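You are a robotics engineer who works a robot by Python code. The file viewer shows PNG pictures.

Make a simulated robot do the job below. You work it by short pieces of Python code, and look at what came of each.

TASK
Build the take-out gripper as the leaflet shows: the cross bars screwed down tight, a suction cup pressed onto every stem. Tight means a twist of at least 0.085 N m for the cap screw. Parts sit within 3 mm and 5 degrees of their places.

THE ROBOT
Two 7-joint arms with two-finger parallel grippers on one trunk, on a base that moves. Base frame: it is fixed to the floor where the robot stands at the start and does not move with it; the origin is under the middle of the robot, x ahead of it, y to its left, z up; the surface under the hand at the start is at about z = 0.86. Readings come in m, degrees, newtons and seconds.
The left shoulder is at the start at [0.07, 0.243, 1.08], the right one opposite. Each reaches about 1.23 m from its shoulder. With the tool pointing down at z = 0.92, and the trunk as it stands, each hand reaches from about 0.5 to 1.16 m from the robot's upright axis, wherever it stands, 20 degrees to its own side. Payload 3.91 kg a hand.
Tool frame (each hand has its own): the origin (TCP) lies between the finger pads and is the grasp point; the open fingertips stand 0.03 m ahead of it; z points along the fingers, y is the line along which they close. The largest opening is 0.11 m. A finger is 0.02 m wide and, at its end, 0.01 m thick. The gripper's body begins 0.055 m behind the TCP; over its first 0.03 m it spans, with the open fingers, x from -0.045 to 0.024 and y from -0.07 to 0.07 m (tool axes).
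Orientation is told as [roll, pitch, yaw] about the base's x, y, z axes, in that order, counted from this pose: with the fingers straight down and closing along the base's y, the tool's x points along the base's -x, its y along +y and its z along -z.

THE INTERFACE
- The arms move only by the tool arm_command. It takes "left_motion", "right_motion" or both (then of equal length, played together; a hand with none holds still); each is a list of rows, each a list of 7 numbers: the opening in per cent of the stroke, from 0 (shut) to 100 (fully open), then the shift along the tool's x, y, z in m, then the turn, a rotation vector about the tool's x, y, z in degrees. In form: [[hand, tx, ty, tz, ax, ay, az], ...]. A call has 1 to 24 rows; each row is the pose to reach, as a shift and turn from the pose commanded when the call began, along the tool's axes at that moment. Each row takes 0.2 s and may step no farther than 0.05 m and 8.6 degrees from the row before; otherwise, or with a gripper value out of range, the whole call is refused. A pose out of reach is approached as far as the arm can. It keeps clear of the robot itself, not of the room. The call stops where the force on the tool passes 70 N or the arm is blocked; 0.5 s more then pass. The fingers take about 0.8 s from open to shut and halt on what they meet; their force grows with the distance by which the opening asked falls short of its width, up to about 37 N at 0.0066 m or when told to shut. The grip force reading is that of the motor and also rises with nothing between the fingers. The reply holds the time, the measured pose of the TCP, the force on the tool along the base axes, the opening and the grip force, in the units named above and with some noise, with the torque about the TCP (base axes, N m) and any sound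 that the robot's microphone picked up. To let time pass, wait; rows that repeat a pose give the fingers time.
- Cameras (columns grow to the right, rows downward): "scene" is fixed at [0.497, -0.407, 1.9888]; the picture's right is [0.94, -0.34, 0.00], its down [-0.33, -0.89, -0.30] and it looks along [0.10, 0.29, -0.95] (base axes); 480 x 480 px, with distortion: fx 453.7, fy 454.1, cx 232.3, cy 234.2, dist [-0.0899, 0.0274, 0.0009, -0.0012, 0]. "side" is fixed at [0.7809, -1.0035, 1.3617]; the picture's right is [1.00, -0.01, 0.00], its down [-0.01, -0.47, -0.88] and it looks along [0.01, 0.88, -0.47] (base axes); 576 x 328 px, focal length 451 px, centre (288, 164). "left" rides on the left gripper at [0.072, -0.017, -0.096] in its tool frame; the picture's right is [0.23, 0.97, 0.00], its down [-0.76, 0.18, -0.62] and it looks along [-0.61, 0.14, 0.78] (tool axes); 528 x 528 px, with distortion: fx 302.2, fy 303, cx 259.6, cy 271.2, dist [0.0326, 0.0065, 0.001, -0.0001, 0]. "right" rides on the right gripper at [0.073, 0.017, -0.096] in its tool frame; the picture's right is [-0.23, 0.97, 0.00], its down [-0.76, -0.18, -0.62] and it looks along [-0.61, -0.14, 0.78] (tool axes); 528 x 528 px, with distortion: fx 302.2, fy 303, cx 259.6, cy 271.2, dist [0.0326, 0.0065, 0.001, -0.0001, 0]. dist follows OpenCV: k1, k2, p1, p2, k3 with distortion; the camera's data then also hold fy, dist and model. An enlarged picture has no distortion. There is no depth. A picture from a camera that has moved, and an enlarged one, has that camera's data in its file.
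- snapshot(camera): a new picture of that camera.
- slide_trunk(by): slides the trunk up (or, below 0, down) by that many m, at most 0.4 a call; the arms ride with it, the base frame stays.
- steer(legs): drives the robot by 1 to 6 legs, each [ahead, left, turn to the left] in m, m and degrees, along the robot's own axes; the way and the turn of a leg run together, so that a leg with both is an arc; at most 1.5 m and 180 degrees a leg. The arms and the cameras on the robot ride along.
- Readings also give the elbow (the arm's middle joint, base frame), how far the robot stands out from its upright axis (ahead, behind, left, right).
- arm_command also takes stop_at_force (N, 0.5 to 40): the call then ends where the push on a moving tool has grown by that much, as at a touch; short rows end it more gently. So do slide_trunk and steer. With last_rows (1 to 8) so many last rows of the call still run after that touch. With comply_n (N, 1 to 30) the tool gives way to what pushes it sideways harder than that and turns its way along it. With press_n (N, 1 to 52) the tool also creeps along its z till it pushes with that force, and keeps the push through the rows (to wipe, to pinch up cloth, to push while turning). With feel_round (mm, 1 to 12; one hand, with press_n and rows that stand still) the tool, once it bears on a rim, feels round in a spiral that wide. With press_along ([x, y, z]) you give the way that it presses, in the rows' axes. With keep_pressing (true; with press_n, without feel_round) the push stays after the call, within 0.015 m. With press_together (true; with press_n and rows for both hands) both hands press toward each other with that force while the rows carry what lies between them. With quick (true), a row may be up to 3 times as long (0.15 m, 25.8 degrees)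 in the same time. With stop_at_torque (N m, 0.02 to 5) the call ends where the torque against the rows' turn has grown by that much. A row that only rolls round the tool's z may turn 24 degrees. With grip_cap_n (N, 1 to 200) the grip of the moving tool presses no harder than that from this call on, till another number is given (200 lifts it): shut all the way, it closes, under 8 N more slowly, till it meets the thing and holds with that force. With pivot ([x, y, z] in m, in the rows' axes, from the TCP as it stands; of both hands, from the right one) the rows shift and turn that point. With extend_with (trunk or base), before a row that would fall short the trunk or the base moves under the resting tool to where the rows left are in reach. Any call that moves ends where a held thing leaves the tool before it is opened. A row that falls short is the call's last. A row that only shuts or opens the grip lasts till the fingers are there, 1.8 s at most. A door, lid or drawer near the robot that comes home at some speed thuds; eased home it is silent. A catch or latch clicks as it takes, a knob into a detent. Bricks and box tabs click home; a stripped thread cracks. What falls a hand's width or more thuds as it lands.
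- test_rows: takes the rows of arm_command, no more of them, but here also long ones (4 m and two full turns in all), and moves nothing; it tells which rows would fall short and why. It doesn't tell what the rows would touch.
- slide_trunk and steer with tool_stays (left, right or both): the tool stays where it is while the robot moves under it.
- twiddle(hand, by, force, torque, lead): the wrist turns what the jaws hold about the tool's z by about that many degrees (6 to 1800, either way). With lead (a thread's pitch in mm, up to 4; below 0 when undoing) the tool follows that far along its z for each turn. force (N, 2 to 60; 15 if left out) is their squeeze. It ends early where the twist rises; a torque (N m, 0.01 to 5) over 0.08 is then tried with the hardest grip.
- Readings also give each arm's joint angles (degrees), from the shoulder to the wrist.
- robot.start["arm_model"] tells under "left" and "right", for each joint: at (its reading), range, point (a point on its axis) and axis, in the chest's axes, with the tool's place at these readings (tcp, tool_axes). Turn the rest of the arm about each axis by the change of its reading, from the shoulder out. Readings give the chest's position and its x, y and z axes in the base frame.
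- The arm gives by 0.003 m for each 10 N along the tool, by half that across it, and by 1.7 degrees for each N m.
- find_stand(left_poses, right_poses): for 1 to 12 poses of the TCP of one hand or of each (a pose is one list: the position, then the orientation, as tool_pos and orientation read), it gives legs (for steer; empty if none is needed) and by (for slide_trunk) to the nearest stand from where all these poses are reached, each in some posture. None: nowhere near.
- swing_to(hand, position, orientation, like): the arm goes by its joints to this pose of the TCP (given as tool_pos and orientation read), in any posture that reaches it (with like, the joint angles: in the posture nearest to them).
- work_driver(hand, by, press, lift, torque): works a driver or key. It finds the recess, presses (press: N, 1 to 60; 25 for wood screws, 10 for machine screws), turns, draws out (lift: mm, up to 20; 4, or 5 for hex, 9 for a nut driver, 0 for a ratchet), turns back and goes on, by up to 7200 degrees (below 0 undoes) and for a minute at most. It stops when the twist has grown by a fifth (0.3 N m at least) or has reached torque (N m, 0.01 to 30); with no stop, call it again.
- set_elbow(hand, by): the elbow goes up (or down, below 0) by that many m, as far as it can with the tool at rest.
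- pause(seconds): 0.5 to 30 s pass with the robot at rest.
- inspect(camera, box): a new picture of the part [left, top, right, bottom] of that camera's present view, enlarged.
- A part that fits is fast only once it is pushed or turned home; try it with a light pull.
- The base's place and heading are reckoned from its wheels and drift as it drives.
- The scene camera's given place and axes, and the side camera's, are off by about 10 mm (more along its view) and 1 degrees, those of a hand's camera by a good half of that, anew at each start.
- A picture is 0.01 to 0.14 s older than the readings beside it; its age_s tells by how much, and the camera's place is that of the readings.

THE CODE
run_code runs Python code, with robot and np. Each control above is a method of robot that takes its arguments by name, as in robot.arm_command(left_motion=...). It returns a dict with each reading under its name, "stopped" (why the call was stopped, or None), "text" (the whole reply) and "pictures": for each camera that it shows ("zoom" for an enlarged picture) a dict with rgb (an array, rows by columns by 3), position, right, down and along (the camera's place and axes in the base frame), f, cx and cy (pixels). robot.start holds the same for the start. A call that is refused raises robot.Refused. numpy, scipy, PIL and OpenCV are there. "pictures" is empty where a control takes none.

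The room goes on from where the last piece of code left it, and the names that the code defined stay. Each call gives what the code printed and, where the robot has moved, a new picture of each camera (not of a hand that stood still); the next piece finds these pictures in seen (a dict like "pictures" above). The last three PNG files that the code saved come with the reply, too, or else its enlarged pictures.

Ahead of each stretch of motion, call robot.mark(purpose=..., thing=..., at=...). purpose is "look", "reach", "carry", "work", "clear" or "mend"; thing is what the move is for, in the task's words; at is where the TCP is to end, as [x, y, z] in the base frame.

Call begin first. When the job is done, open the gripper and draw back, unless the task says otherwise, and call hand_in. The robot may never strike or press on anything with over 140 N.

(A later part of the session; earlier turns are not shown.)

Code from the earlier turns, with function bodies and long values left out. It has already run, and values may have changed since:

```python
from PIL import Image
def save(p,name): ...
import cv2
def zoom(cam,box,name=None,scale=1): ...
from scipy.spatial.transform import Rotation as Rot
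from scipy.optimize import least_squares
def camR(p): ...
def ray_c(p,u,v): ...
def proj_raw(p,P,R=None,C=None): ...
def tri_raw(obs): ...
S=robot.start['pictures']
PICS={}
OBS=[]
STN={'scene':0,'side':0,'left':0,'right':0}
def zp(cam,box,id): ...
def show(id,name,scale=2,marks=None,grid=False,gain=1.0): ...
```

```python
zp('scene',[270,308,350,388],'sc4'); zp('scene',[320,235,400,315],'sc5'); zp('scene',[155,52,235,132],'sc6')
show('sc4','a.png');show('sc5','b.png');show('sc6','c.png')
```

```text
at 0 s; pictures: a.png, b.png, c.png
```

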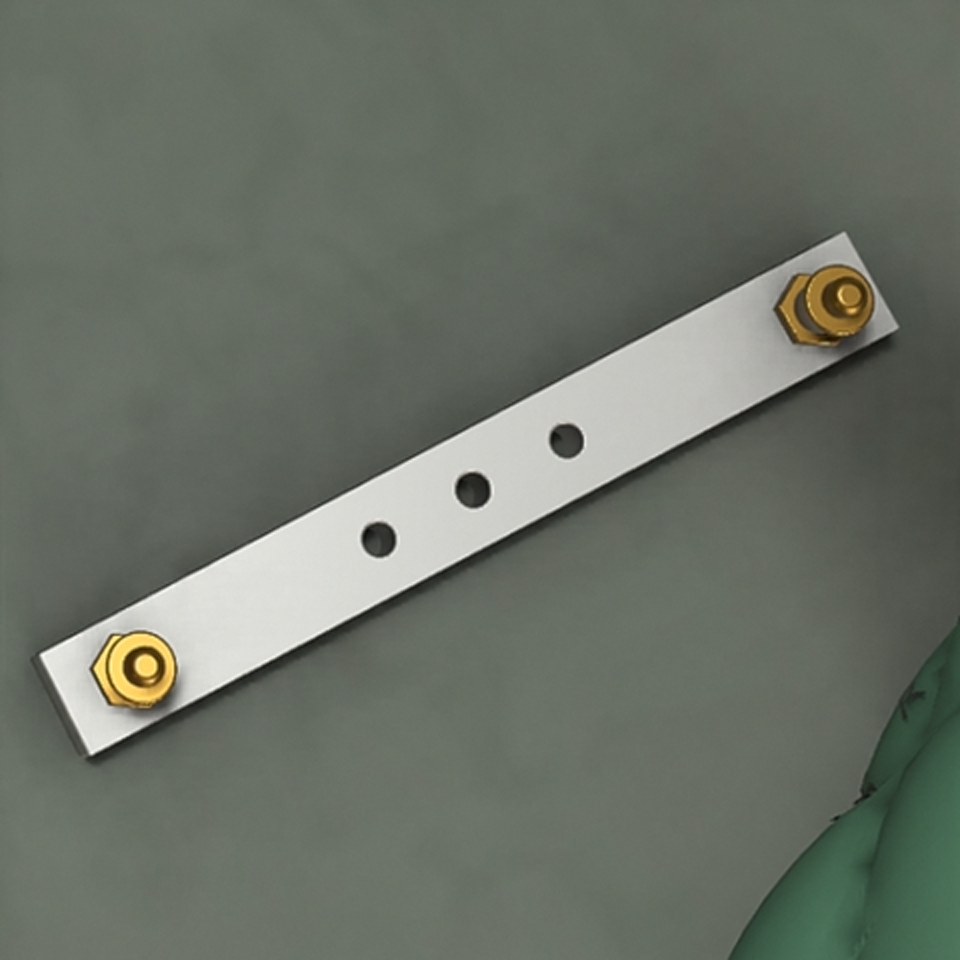

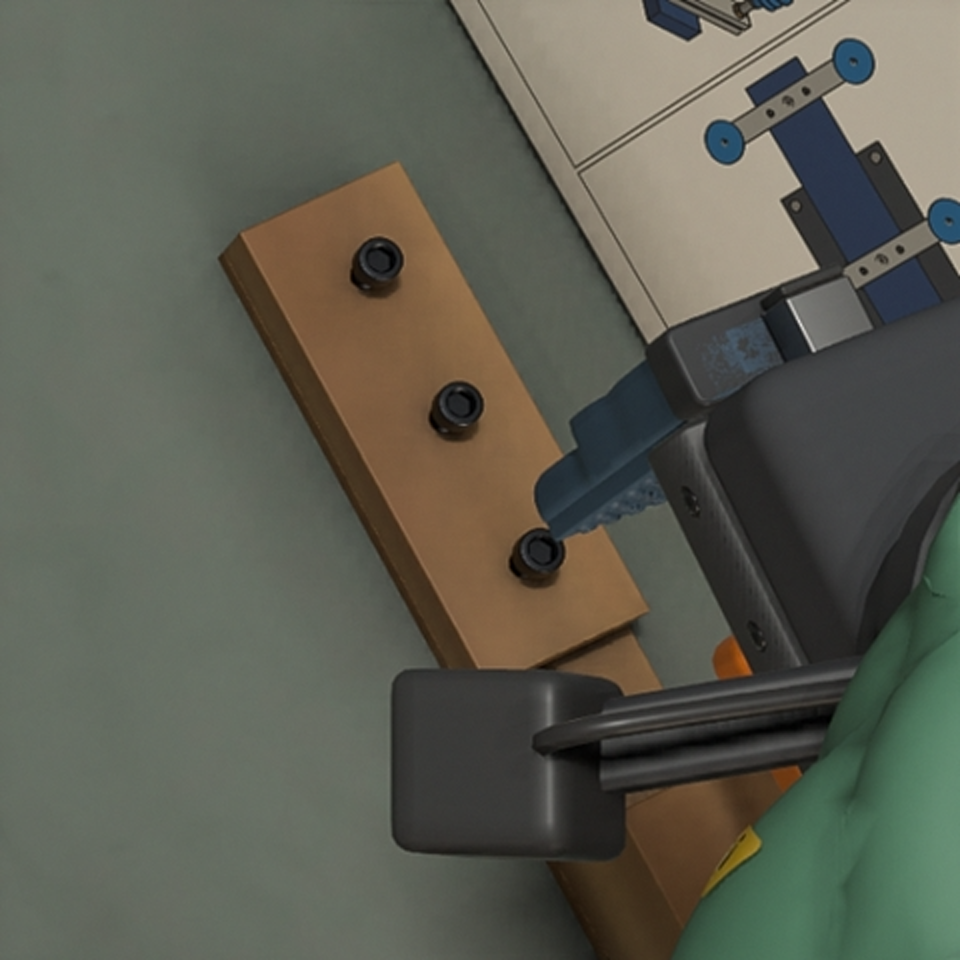

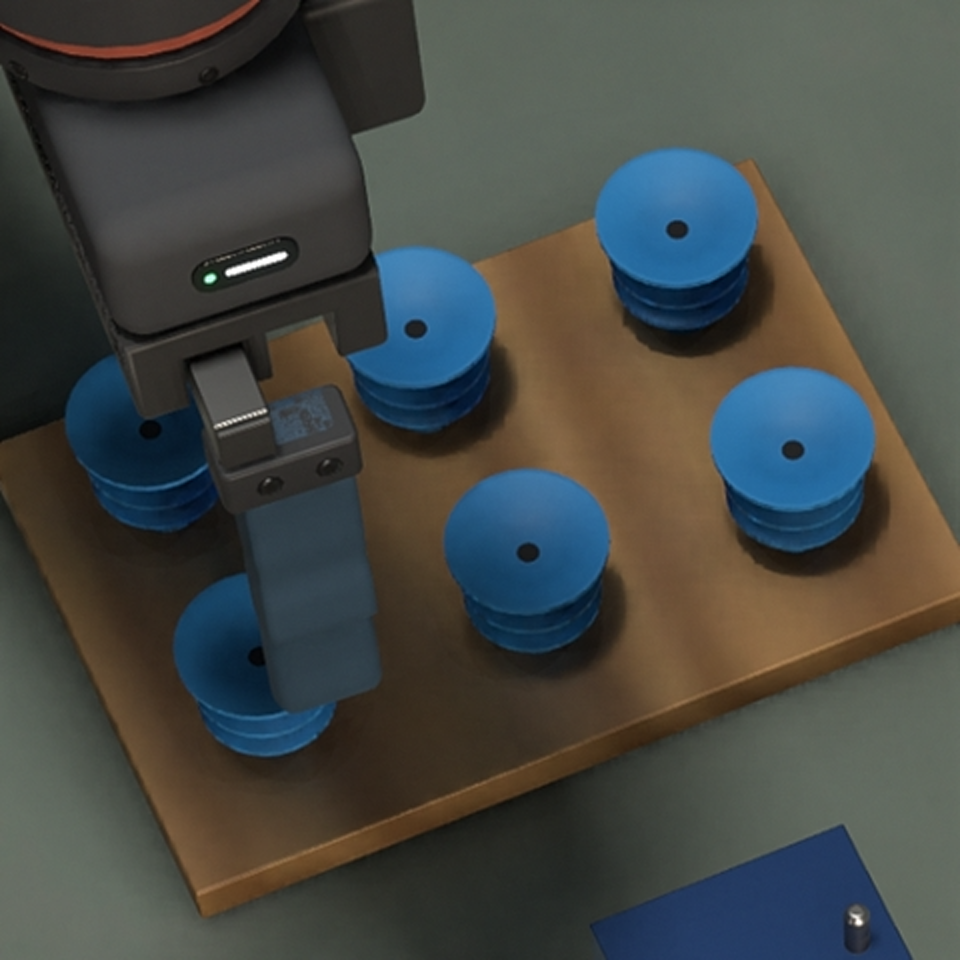

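```python
zp('side',[215,76,311,131],'sd1'); zp('side',[215,116,311,171],'sd2'); zp('side',[295,176,391,231],'sd3')
show('sd1','a.png');show('sd2','b.png');show('sd3','c.png')
```

```text
at 0 s; pictures: a.png, b.png, c.png
```

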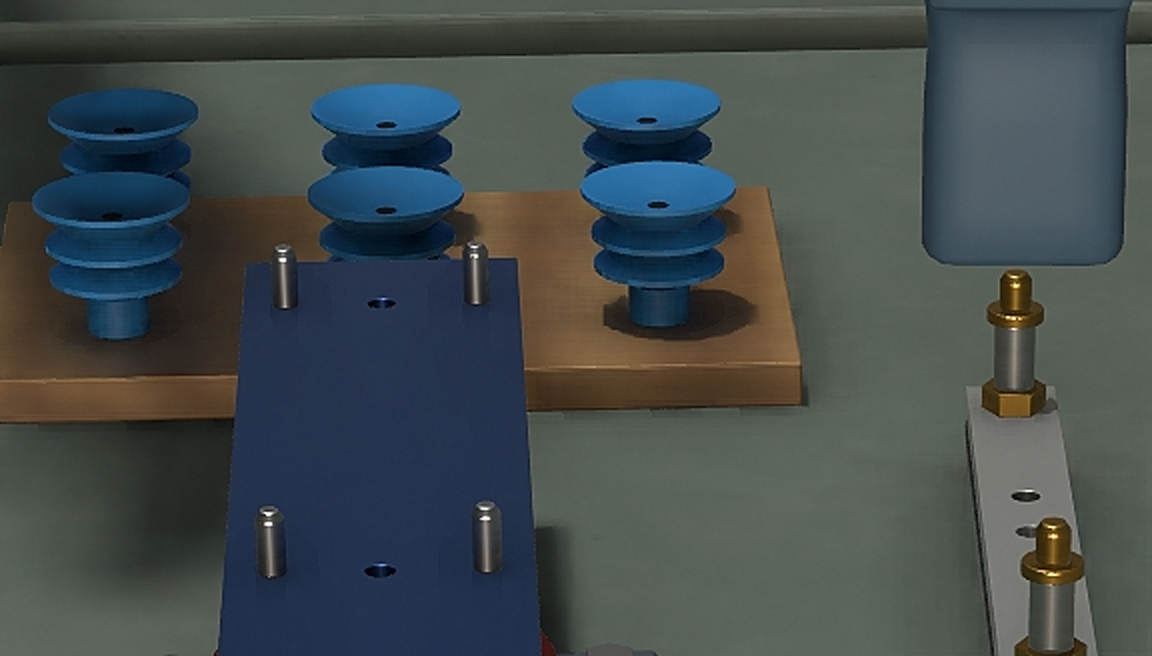

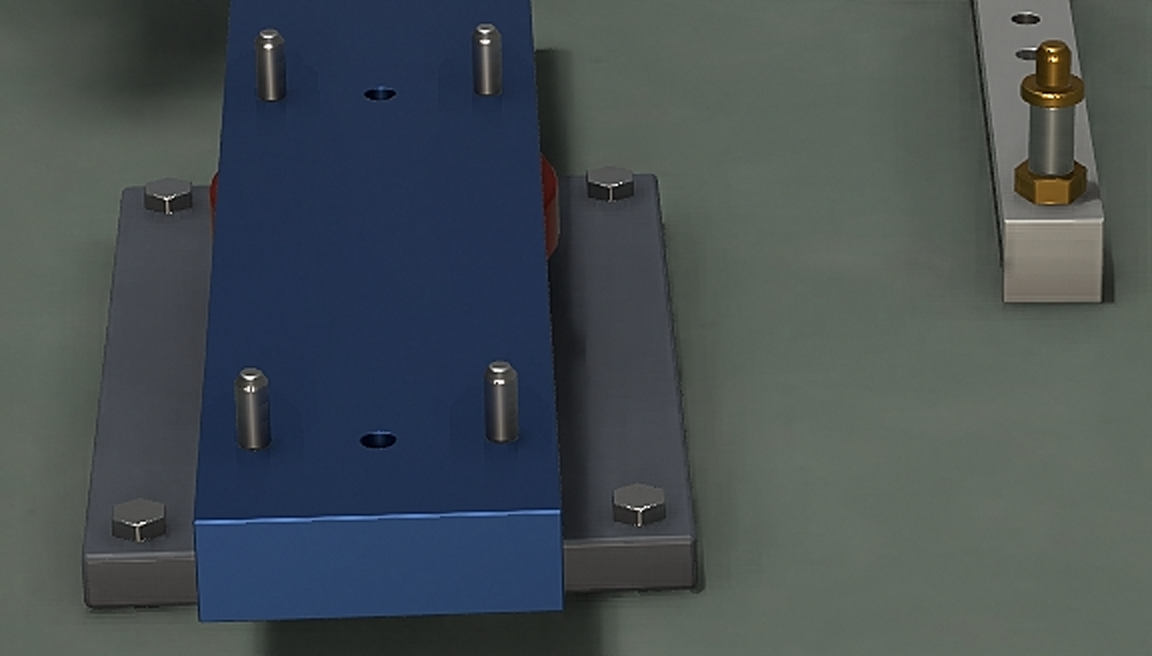

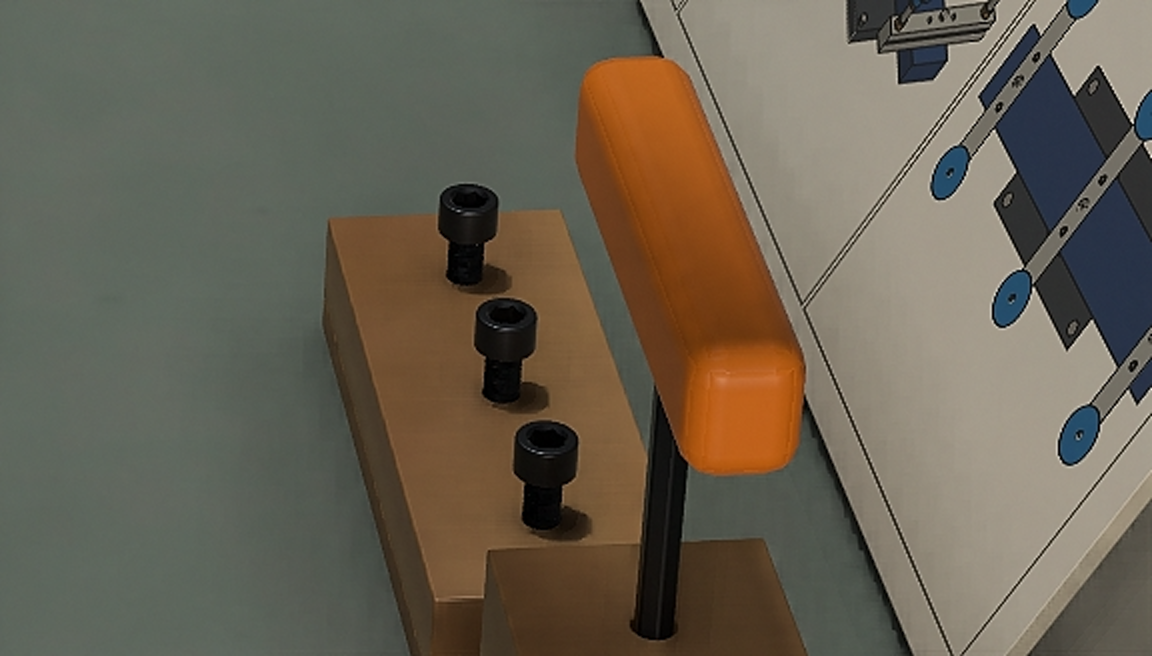

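```python
zp('side',[165,220,295,294],'sd4'); zp('side',[264,252,398,328],'sd5'); zp('right',[105,75,260,230],'r1')
show('sd4','a.png');show('sd5','b.png');show('r1','c.png')
```

```text
at 0 s; pictures: a.png, b.png, c.png
```

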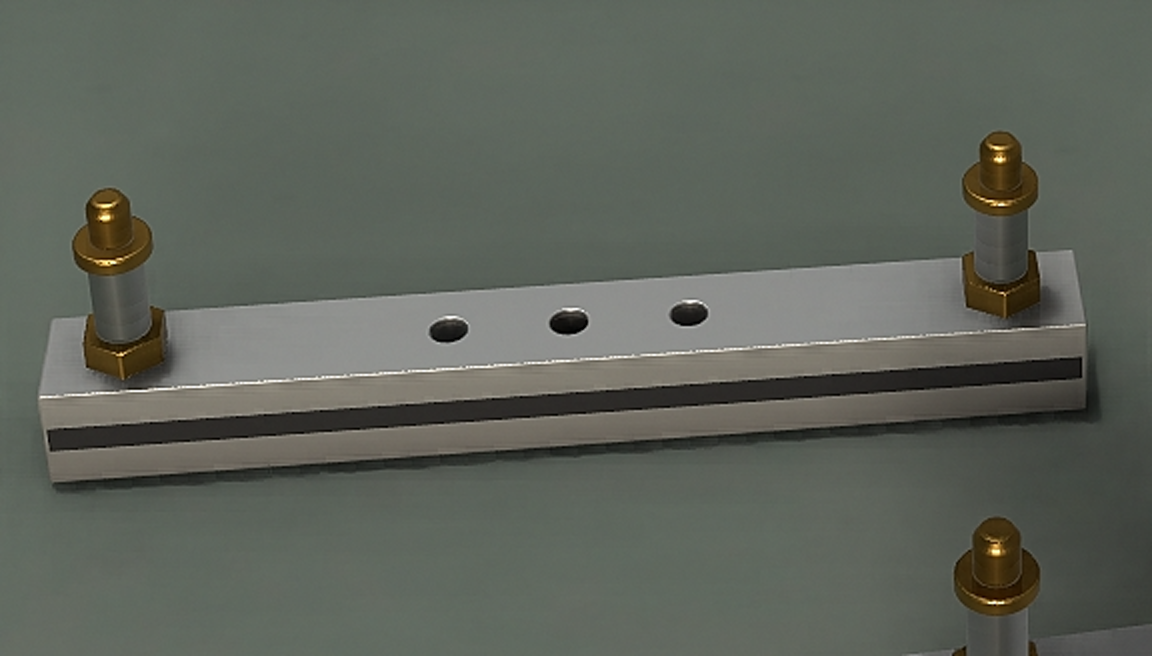

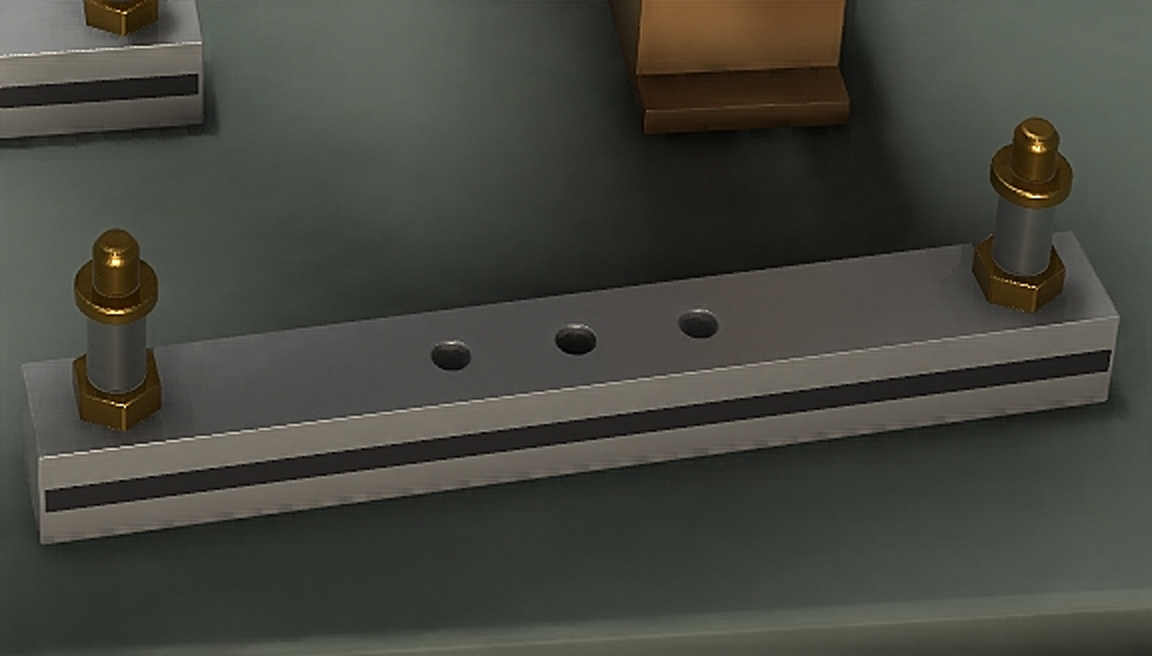

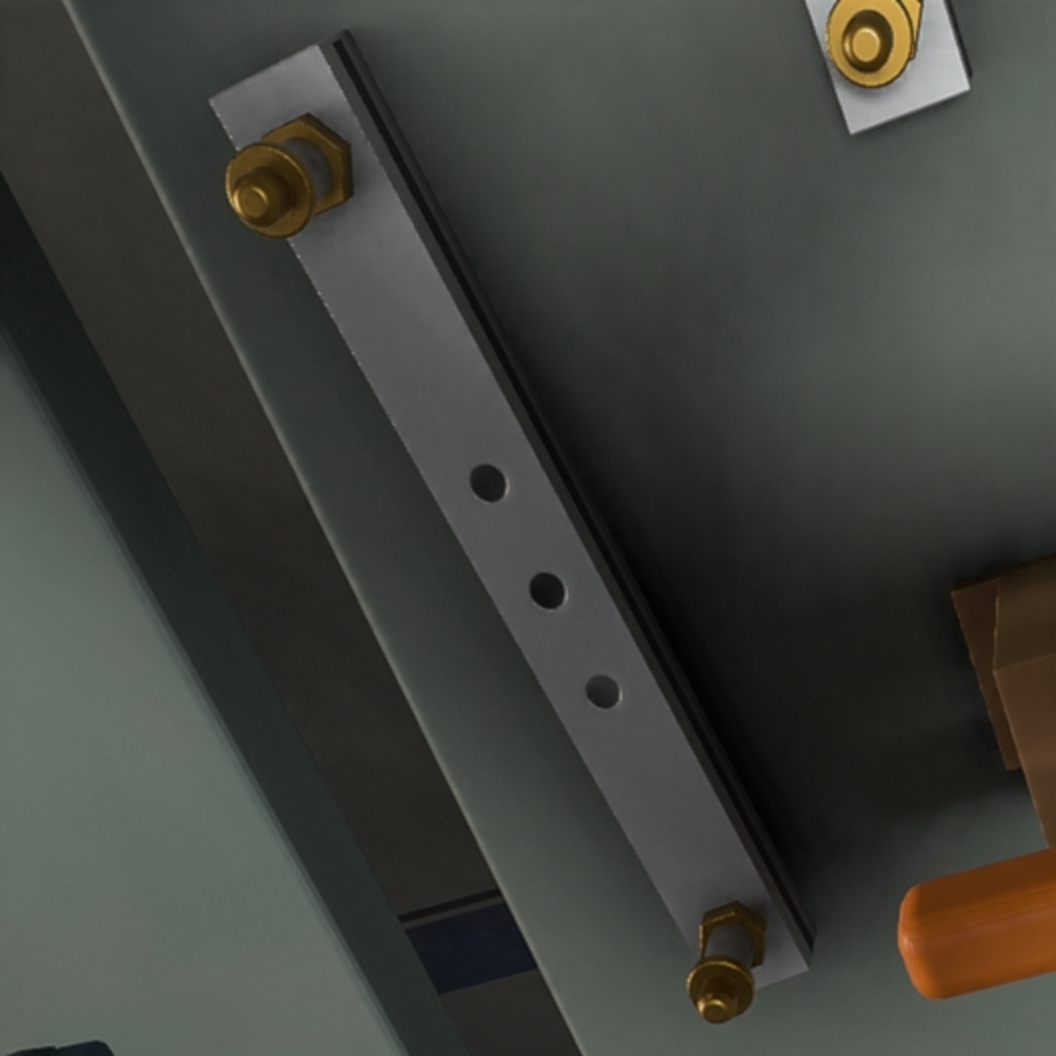

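```python
zp('left',[135,110,255,235],'l1'); zp('left',[110,205,255,335],'l2'); zp('left',[0,115,100,215],'l3')
show('l1','a.png');show('l2','b.png');show('l3','c.png')
```

```text
at 0 s; pictures: a.png, b.png, c.png
```

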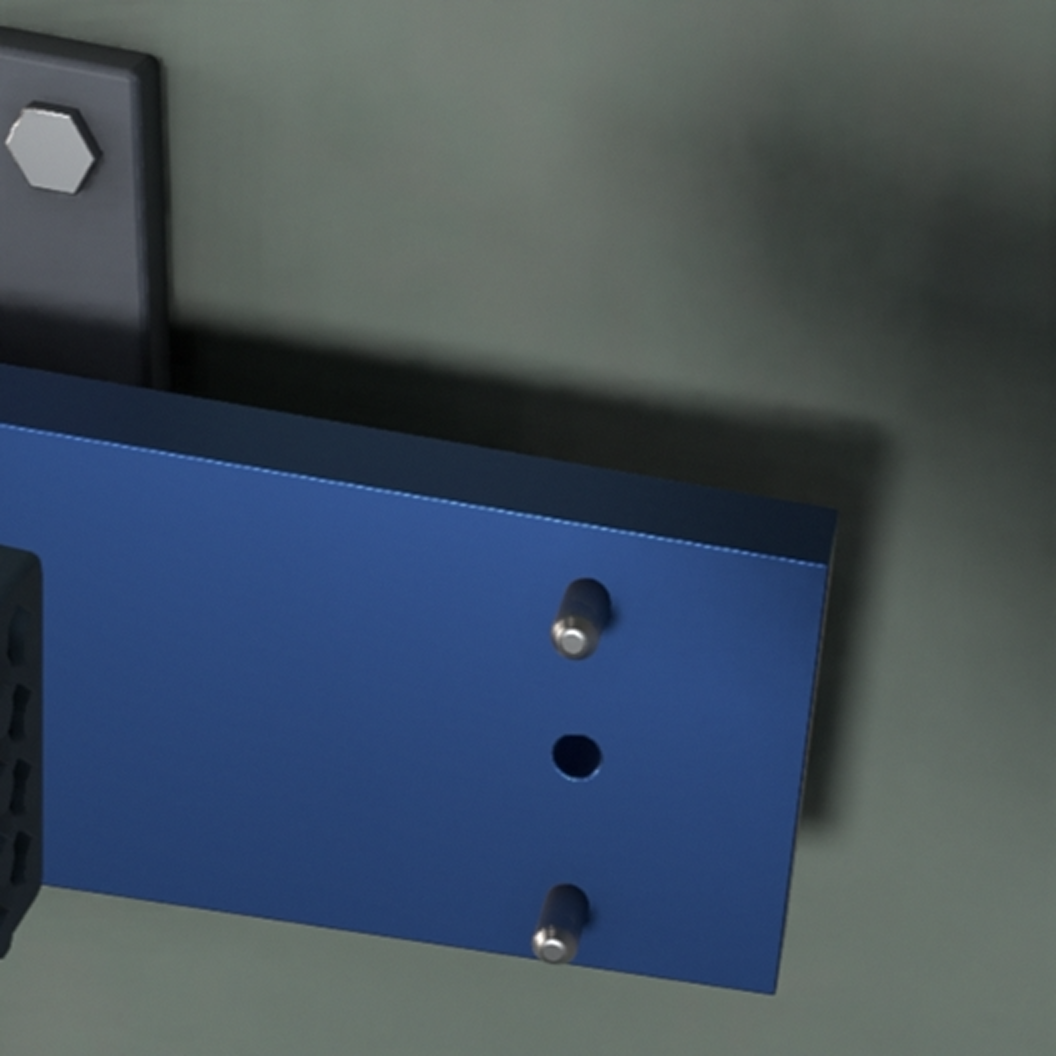

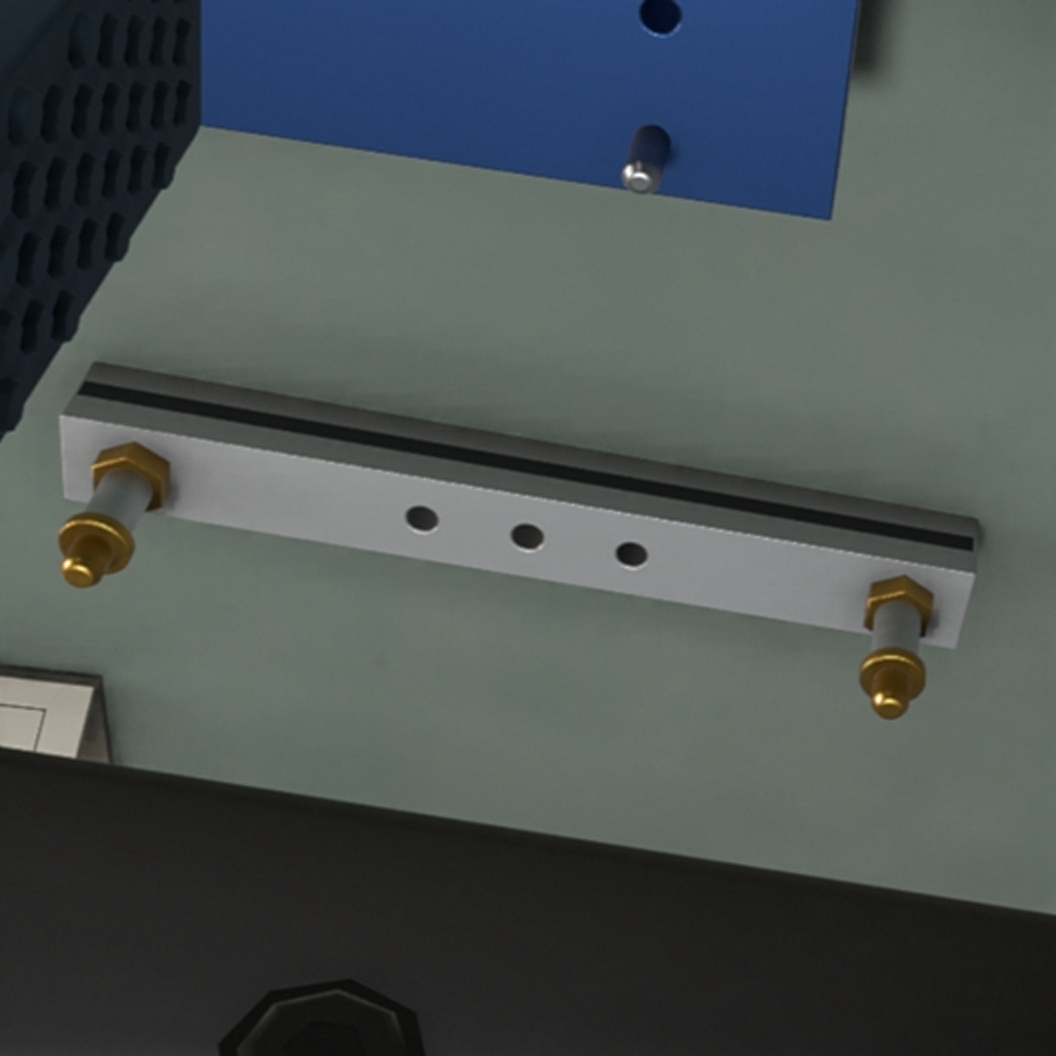

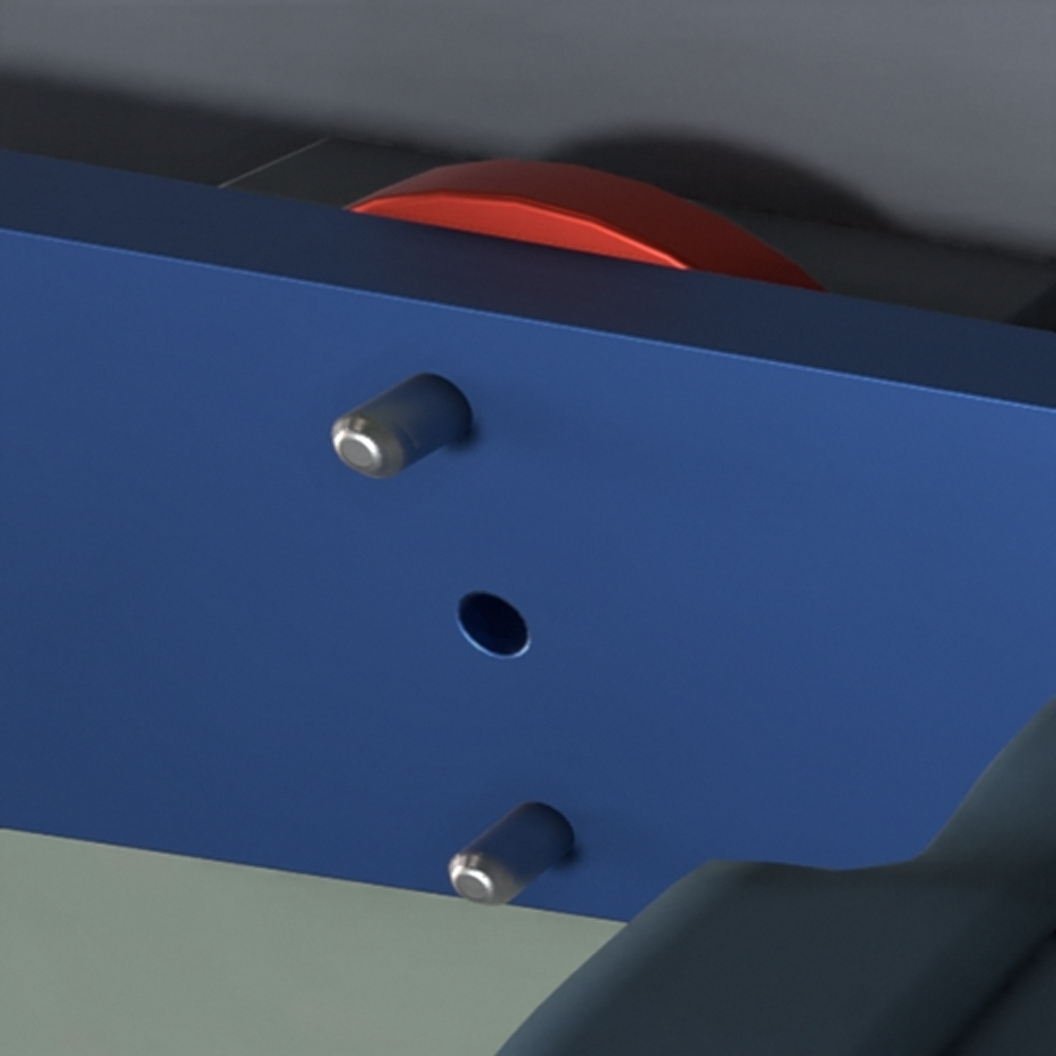

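```python
zp('left',[280,125,430,275],'l4'); zp('right',[300,105,400,205],'r2'); zp('right',[180,0,280,100],'r3')
show('l4','a.png');show('r2','b.png');show('r3','c.png')
```

```text
at 0 s; pictures: a.png, b.png, c.png
```

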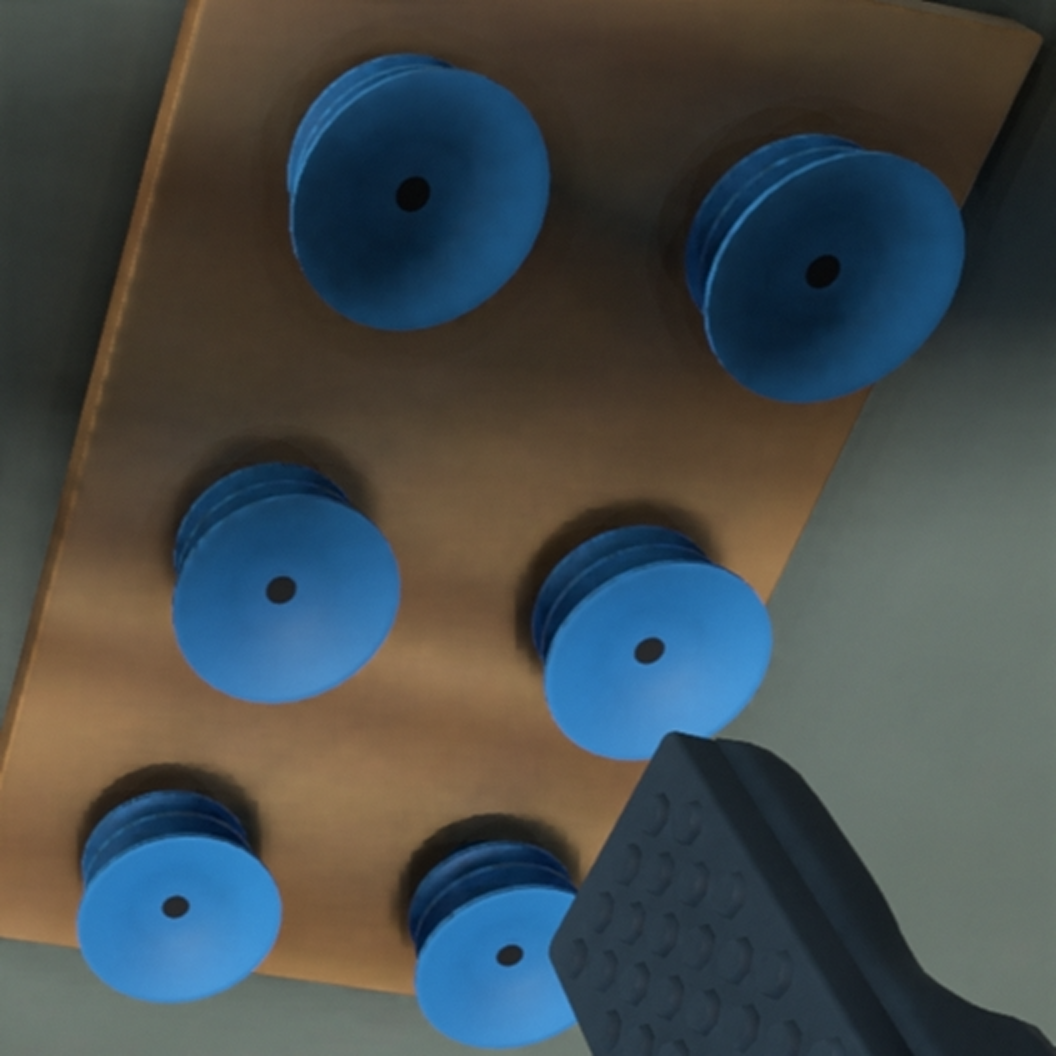

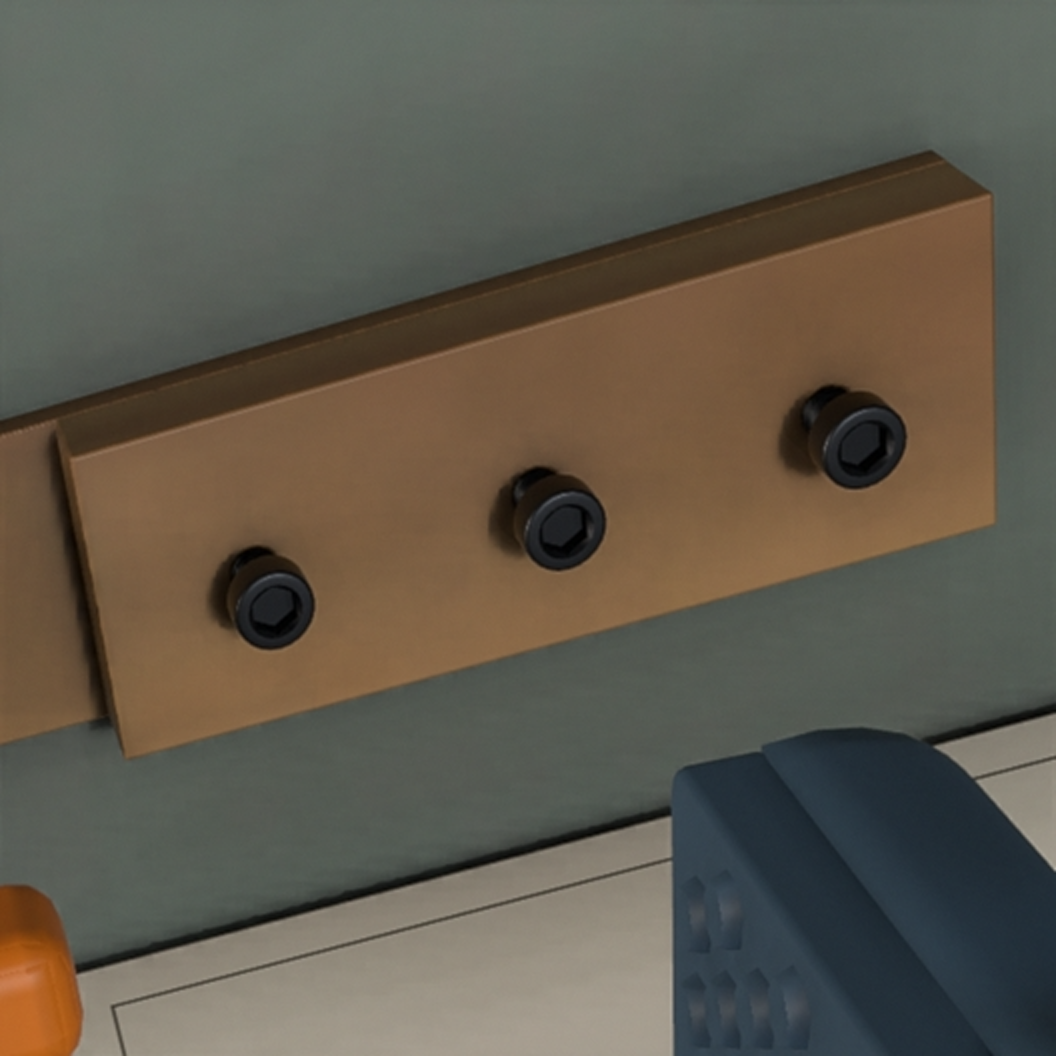

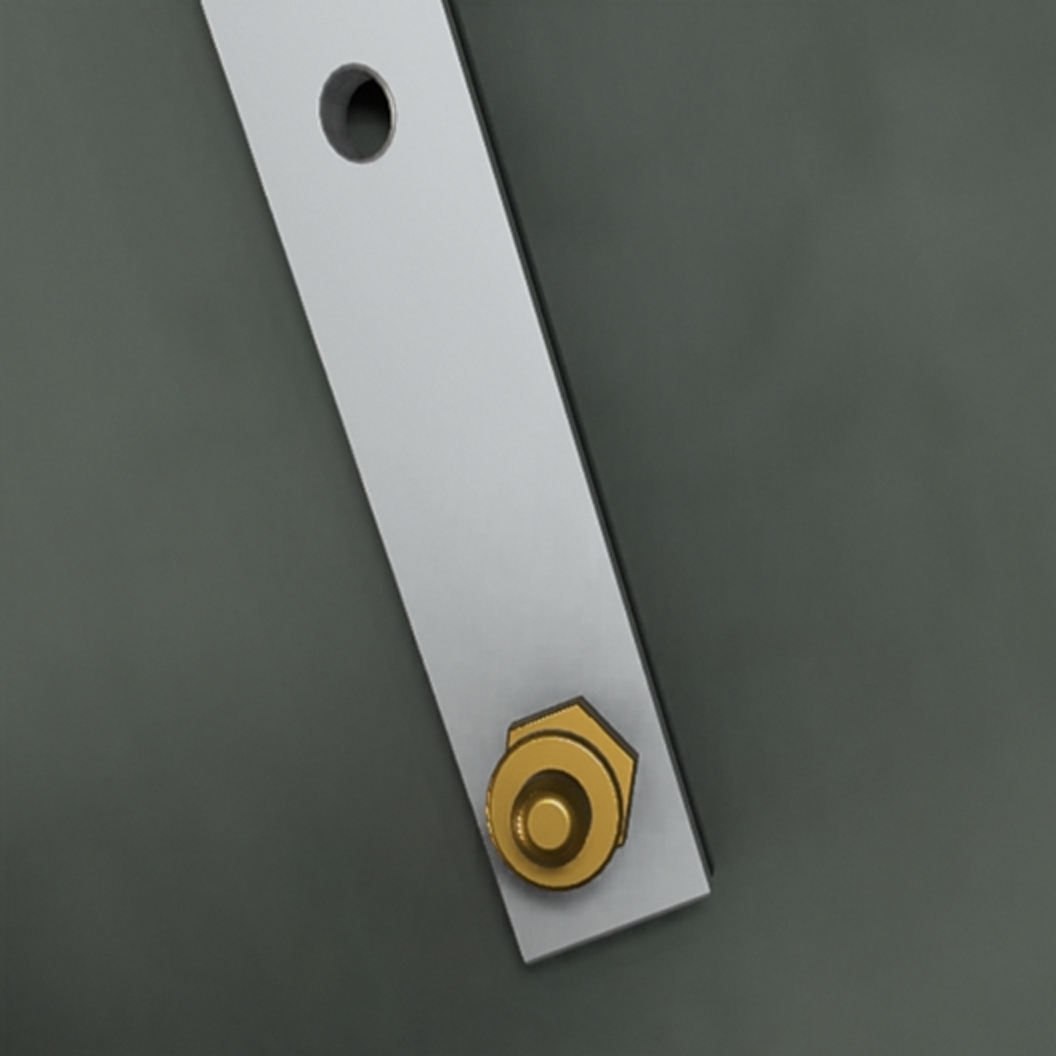

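```python
def add(id,scale=2,**pts):
    global OBS
    for n,(x,y) in pts.items():
        OBS=[o for o in OBS if not(o[0]==id and o[1]==n)]
        OBS.append((id,n,(x+.5)/scale-.5,(y+.5)/scale-.5))
add('sc1',H1=(354,346),H2=(655,943),D1n=(262,351),D1f=(443,278),D2f=(750,878),K1n=(172,294),K1f=(429,190),Bo1n=(308,833),Bo1f=(698,673),Ah0=(947,236))
add('sc2',H2=(356,103.5),H3=(684,753),D2n=(264,117),D2f=(452,38),D3n=(592,776),D3f=(786,691),K3n=(609,943),K3f=(887,818),Bo3n=(299,594),Bo3f=(703,420))
add('sc3',Ah0=(407.5,395),Ah1=(444,471),Ah2=(480.5,547.5),As0=(322,115),As2=(594,682),Ac0n=(249,166),Ac2n=(561,823),Ac2f=(646,791))
add('sc4',Bh0=(379,539.5),Bh1=(473,490),Bh2=(567,440.5),Bs0=(146,666),Bs2=(849,295),Bc0l=(39,656),Bc0r=(91,756),Bc2l=(846,232),Bc2r=(899,328))
add('sc5',S1=(380,259),S2=(460,403),S3=(541,550),W1n=(243,233),W1f=(399,162),W3f=(649,610))
add('sc6',U1m=(528,552),U1f=(792,450),U2n=(150,429),U2m=(415,328.5),U2f=(677,229.5))
add('sd1',H1=(381,302),H2=(380,570),D1n=(282,247),D1f=(475,244),D2n=(268,510),D2f=(485,505),K1n=(246,264),K1f=(517,258),Ah0=(1026,495.5),As0=(1016,273),As2=(1053,522),
    U1n=(113,216),U1m=(386,210.5),U1f=(658,205),U2n=(124,130),U2m=(386,125),U2f=(647,120.5))
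add('sd2',H2=(380,93),H3=(378,439.5),D3n=(251,373),D3f=(500,367),K3n=(195,521),K3f=(560,511),Bo1n=(168,187),Bo1f=(610,176),Bo3n=(138,512),Bo3f=(638,497),Ac2n=(1005,221),Ac2f=(1103,218))
add('sd3',S1=(469,198),S2=(506,314),S3=(547,438),W1n=(329,219),W1f=(561,210),W3n=(436,601),Kh=(654,629))
add('sd4',Bh0=(449,329),Bh1=(569,320.5),Bh2=(688.5,312.5),Bs0=(106,195),Bs2=(1000,138),Bc0l=(52,320),Bc0r=(40,397),Bc2l=(1073,251),Bc2r=(1086,323))
add('sd5',Ch0=(451,355),Ch1=(575.5,339),Ch2=(698.5,323.5),Cs0=(116,237),Cs2=(1038,125),Cc0l=(23,364),Cc0r=(41,458),Cc2l=(1071,231),Cc2r=(1118,316))
add('r1',Ch0=(489,483),Ch1=(548.5,591),Ch2=(604,692),Cs0=(254,200),Cs2=(715,1009),Cc0l=(318,44),Cc0r=(209,101),Cc2l=(809,968),Bs2=(867,43),Bc2l=(969,90),Bc2r=(851,134))
add('r2',S1=(864,446),S2=(565,529),S3=(275,610),W1n=(992,194),W1f=(996,523),W3n=(73,458),W3f=(128,758))
add('r3',Bh2=(358,113),Bs2=(547,824),Bc2l=(710,892),Bc2r=(527,963))
add('l1',H1=(577.5,757.5),D1n=(573,640),D1f=(553,950),K1n=(826,566),K1f=(775,994),Bo1n=(51,151))
add('l2',Ah0=(632,555),Ah1=(527.5,537),Ah2=(422,519),As0=(889,707),As2=(79,574),Ac0n=(975,573),Ac0f=(956,646),Ac2n=(60,415),Ac2f=(65,497))
add('l3',H2=(493.5,624),D2n=(358,451),D2f=(471,885))
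add('l4',U1n=(413,194),U2n=(823,271),U1m=(281,590),U2m=(649.5,650.5),U1f=(175.5,907),U2f=(510,955))
CAMS=['scene','side','left','right']
LEVEL={'beam':['H1','H2','H3','K1n','K1f','K3n','K3f'],'dow':['D1n','D1f','D2n','D2f','D3n','D3f'],'bolt':['Bo1n','Bo1f','Bo3n','Bo3f'],
 'bar':[b+s for b in 'ABC' for s in ['h0','h1','h2','c0n','c0f','c2n','c2f','c0l','c0r','c2l','c2r']],'stem':[b+s for b in 'ABC' for s in['s0','s2']],
 'cup':['U1n','U1m','U1f','U2n','U2m','U2f'],'scr':['S1','S2','S3'],'W':['W1n','W1f','W3n','W3f']}
CAL={c:np.zeros(6) for c in CAMS}; SCAL={}; PT={}
TOOLPTS={}  # name -> hand : points fixed in tool frame
PRI={}      # name -> (xyz, sigma xyz)
MOUNT={'left':(np.array([0.072,-0.017,-0.096])),'right':np.array([0.073,0.017,-0.096])}
def campose(p,cal=None,scal=None):
    cal=CAL[p['cam']] if cal is None else cal
    scal=SCAL.get(p['stn'],np.zeros(6)) if scal is None else scal
    R=p.get('_R')
    if R is None: R=p['_R']=camR(p)
    C=np.array(p['position'],float)
    c=cal+scal
    return R@Rot.from_rotvec(c[3:]).as_matrix(), C+R@c[:3]
def proj(id,P):
    p=PICS[id]; R,C=campose(p); return proj_raw(p,P,R,C)
def ray(id,u,v):
    p=PICS[id]; R,C=campose(p); d=R@ray_c(p,u,v); return C,d/np.linalg.norm(d)
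def onz(id,u,v,z):
    C,d=ray(id,u,v); return C+d*(z-C[2])/d[2]
def BA(verbose=True,sp=0.0004,sr=0.08):
    names=sorted({o[1] for o in OBS})
    cnt={n:len({PICS[o[0]]['stn'] for o in OBS if o[1]==n}) for n in names}
    lev={n:g for g,l in LEVEL.items() for n in l}
    names=[n for n in names if cnt[n]>=2 or n in lev or n in PRI]
    obs=[o for o in OBS if o[1] in names]
    stns=sorted({PICS[o[0]]['stn'] for o in obs if PICS[o[0]]['cam'] in('left','right')})
    for n in names:
        if n not in PT:
            oo=[(PICS[o[0]],o[2],o[3]) for o in obs if o[1]==n]
            if n in PRI: PT[n]=np.array(PRI[n][0],float)
            elif cnt[n]>=2: PT[n]=tri_raw(oo)[0]
            else:
                o=[o for o in obs if o[1]==n][0]; PT[n]=onz(o[0],o[2],o[3],0.89)
    groups=[g for g in LEVEL if any(n in names for n in LEVEL[g])]
    x0=np.concatenate([CAL[c] for c in CAMS]+[SCAL.get(s,np.zeros(6)) for s in stns]+[PT[n] for n in names]+[[np.mean([PT[n][2] for n in LEVEL[g] if n in names]) for g in groups]])
    ni={n:i for i,n in enumerate(names)}; o1=24; o2=24+6*len(stns); o3=o2+3*len(names)
    byp={}
    for o in obs: byp.setdefault(o[0],[]).append(o)
    byp={k:(np.array([ni[o[1]] for o in v]),np.array([[o[2],o[3]] for o in v]),v) for k,v in byp.items()}
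    def f(x,det=False):
        P=x[o2:o3].reshape(-1,3); res=[]; dd=[]
        for id,(ii,uv,v) in byp.items():
            p=PICS[id]; ci=CAMS.index(p['cam'])
            sc=x[o1+6*stns.index(p['stn']):][:6] if p['stn'] in stns else np.zeros(6)
            R,C=campose(p,x[6*ci:6*ci+6],sc); q=(P[ii]-C)@R
            e=np.c_[p['cx']+p['f']*q[:,0]/q[:,2],p['cy']+p['f']*q[:,1]/q[:,2]]-uv
            sig=np.sqrt(0.6**2+(0.00008*p['f']/q[:,2])**2)[:,None]
            res.append((e/sig).ravel())
            if det: dd+=[(o[0],o[1],np.round(ee,1)) for o,ee in zip(v,e)]
        if det: return dd
        for ci,c in enumerate(CAMS):
            s=np.array([.007,.007,.012,.012,.012,.012]) if ci<2 else np.array([.004,.004,.006,.008,.008,.008])
            res.append(x[6*ci:6*ci+6]/s)
        res.append((x[o1:o2].reshape(-1,6)/np.array([sp]*3+[np.radians(sr)]*3)).ravel())
        for gi,g in enumerate(groups):
            res.append(np.array([(P[ni[n],2]-x[o3+gi])/0.00015 for n in LEVEL[g] if n in ni]))
        for n,(xyz,s) in PRI.items():
            if n in ni: res.append((P[ni[n]]-xyz)/np.array(s))
        return np.concatenate(res)
    sol=least_squares(f,x0,loss='soft_l1',f_scale=2,x_scale=1e-3,max_nfev=30); x=sol.x
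    for ci,c in enumerate(CAMS): CAL[c]=x[6*ci:6*ci+6]
    for i,s in enumerate(stns): SCAL[s]=x[o1+6*i:o1+6*i+6]
    for n in names: PT[n]=x[o2+3*ni[n]:o2+3*ni[n]+3]
    cov=np.linalg.inv(sol.jac.T@sol.jac); sd=np.sqrt(np.diag(cov))
    global SD; SD={n:sd[o2+3*ni[n]:o2+3*ni[n]+3] for n in names}
    if verbose:
        print('cost',round(sol.cost,1),'nres',len(sol.fun),'npar',len(x))
        for ci,c in enumerate(CAMS): print(c,np.round(CAL[c][:3]*1000,1),np.round(np.degrees(CAL[c][3:]),2),'sd',np.round(sd[6*ci:6*ci+3]*1000,1),np.round(np.degrees(sd[6*ci+3:6*ci+6]),2))
        print('big',[d for d in f(x,True) if np.abs(d[2]).max()>1.8])
        print({g:round(x[o3+i],4) for i,g in enumerate(groups)})
def pp(*ns):
    for n in ns: print(n,PT[n],np.round(SD[n]*1000,1))
BA(); pp(*[n for n in PT if n[0] in 'HDSU' or n[1] in 'hs'])
```

```text
cost 28.2 nres 387 npar 215
scene [ -0.1   4.1 -11.7] [0.05 0.36 0.93] sd [3.3 3.3 6.3] [0.09 0.12 0.23]
side [-4.6  6.1  1.5] [ 0.27  0.6  -0.1 ] sd [4.4 4.1 6.4] [0.03 0.22 0.12]
left [-1.6  1.9 -2. ] [ 0.15  0.81 -0.01] sd [3.8 3.1 3.9] [0.12 0.2  0.2 ]
right [ 4.1 -0.5  1.5] [ 0.    0.29 -0.33] sd [3.3 2.8 3.6] [0.18 0.21 0.21]
big []
{'beam': np.float64(0.9264), 'dow': np.float64(0.9404), 'bolt': np.float64(0.872), 'bar': np.float64(0.8762), 'stem': np.float64(0.9114), 'cup': np.float64(0.8992), 'scr': np.float64(0.893), 'W': np.float64(0.8777)}
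Ah0 [0.8404 0.1886 0.8762] [3.9 3.8 4.5]
Ah1 [0.8407 0.1664 0.8762] [3.9 3.7 4.5]
Ah2 [0.8408 0.1443 0.8762] [3.8 3.6 4.5]
As0 [0.8397 0.2467 0.9114] [4.  4.1 4.4]
As2 [0.8407 0.0858 0.9113] [3.7 3.4 4.4]
Bh0 [ 0.673  -0.4208  0.8762] [3.  3.5 4.5]
Bh1 [ 0.6949 -0.4187  0.8762] [3.1 3.5 4.5]
Bh2 [ 0.7169 -0.4166  0.8762] [3.1 3.5 4.5]
Bs0 [ 0.6147 -0.426   0.9115] [3.  3.5 4.4]
Bs2 [ 0.7749 -0.4111  0.9115] [3.2 3.5 4.4]
Ch0 [ 0.832  -0.5048  0.8762] [3.4 4.  4.5]
Ch1 [ 0.8538 -0.5012  0.8762] [3.5 4.  4.5]
Ch2 [ 0.8757 -0.4977  0.8762] [3.6 4.  4.5]
Cs0 [ 0.7742 -0.5137  0.9115] [3.3 4.  4.4]
Cs2 [ 0.933  -0.4881  0.9115] [3.8 4.1 4.4]
D1f [0.7112 0.1847 0.9404] [3.6 3.7 4.2]
D1n [0.6668 0.1821 0.9404] [3.6 3.7 4.2]
D2f [0.7206 0.024  0.9405] [3.3 3.1 4.2]
D2n [0.6764 0.0215 0.9404] [3.2 3.1 4.2]
D3f [ 0.73   -0.1365  0.9403] [3.1 2.9 4.2]
D3n [ 0.6858 -0.1389  0.9404] [3.  2.9 4.2]
H1 [0.6892 0.1835 0.9265] [3.6 3.7 4.3]
H2 [0.6985 0.0229 0.9265] [3.3 3.1 4.3]
H3 [ 0.7079 -0.1376  0.9264] [3.1 2.9 4.3]
S1 [ 0.8856 -0.2484  0.893 ] [3.5 3.2 4.5]
S2 [ 0.8876 -0.2835  0.893 ] [3.5 3.3 4.5]
S3 [ 0.8898 -0.3186  0.893 ] [3.5 3.4 4.5]
U1f [0.7509 0.3335 0.8992] [4.1 4.5 4.4]
U1m [0.6807 0.3293 0.8992] [3.9 4.4 4.4]
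U1n [0.6104 0.3251 0.8991] [3.9 4.4 4.4]
U2f [0.7469 0.4039 0.8992] [4.2 4.9 4.4]
U2m [0.6765 0.3998 0.8992] [4.1 4.9 4.4]
U2n [0.6061 0.3956 0.8992] [4.1 4.8 4.4]
at 0 s; pictures: none, as the robot has not moved
```

```python
zp('left',[50,160,180,290],'lf1'); zp('left',[345,215,475,345],'lf2'); zp('right',[225,150,325,250],'rk')
show('lf1','a.png',gain=1.8);show('lf2','b.png',gain=1.8);show('rk','c.png')
```

```text
at 0 s; pictures: a.png, b.png, c.png
```

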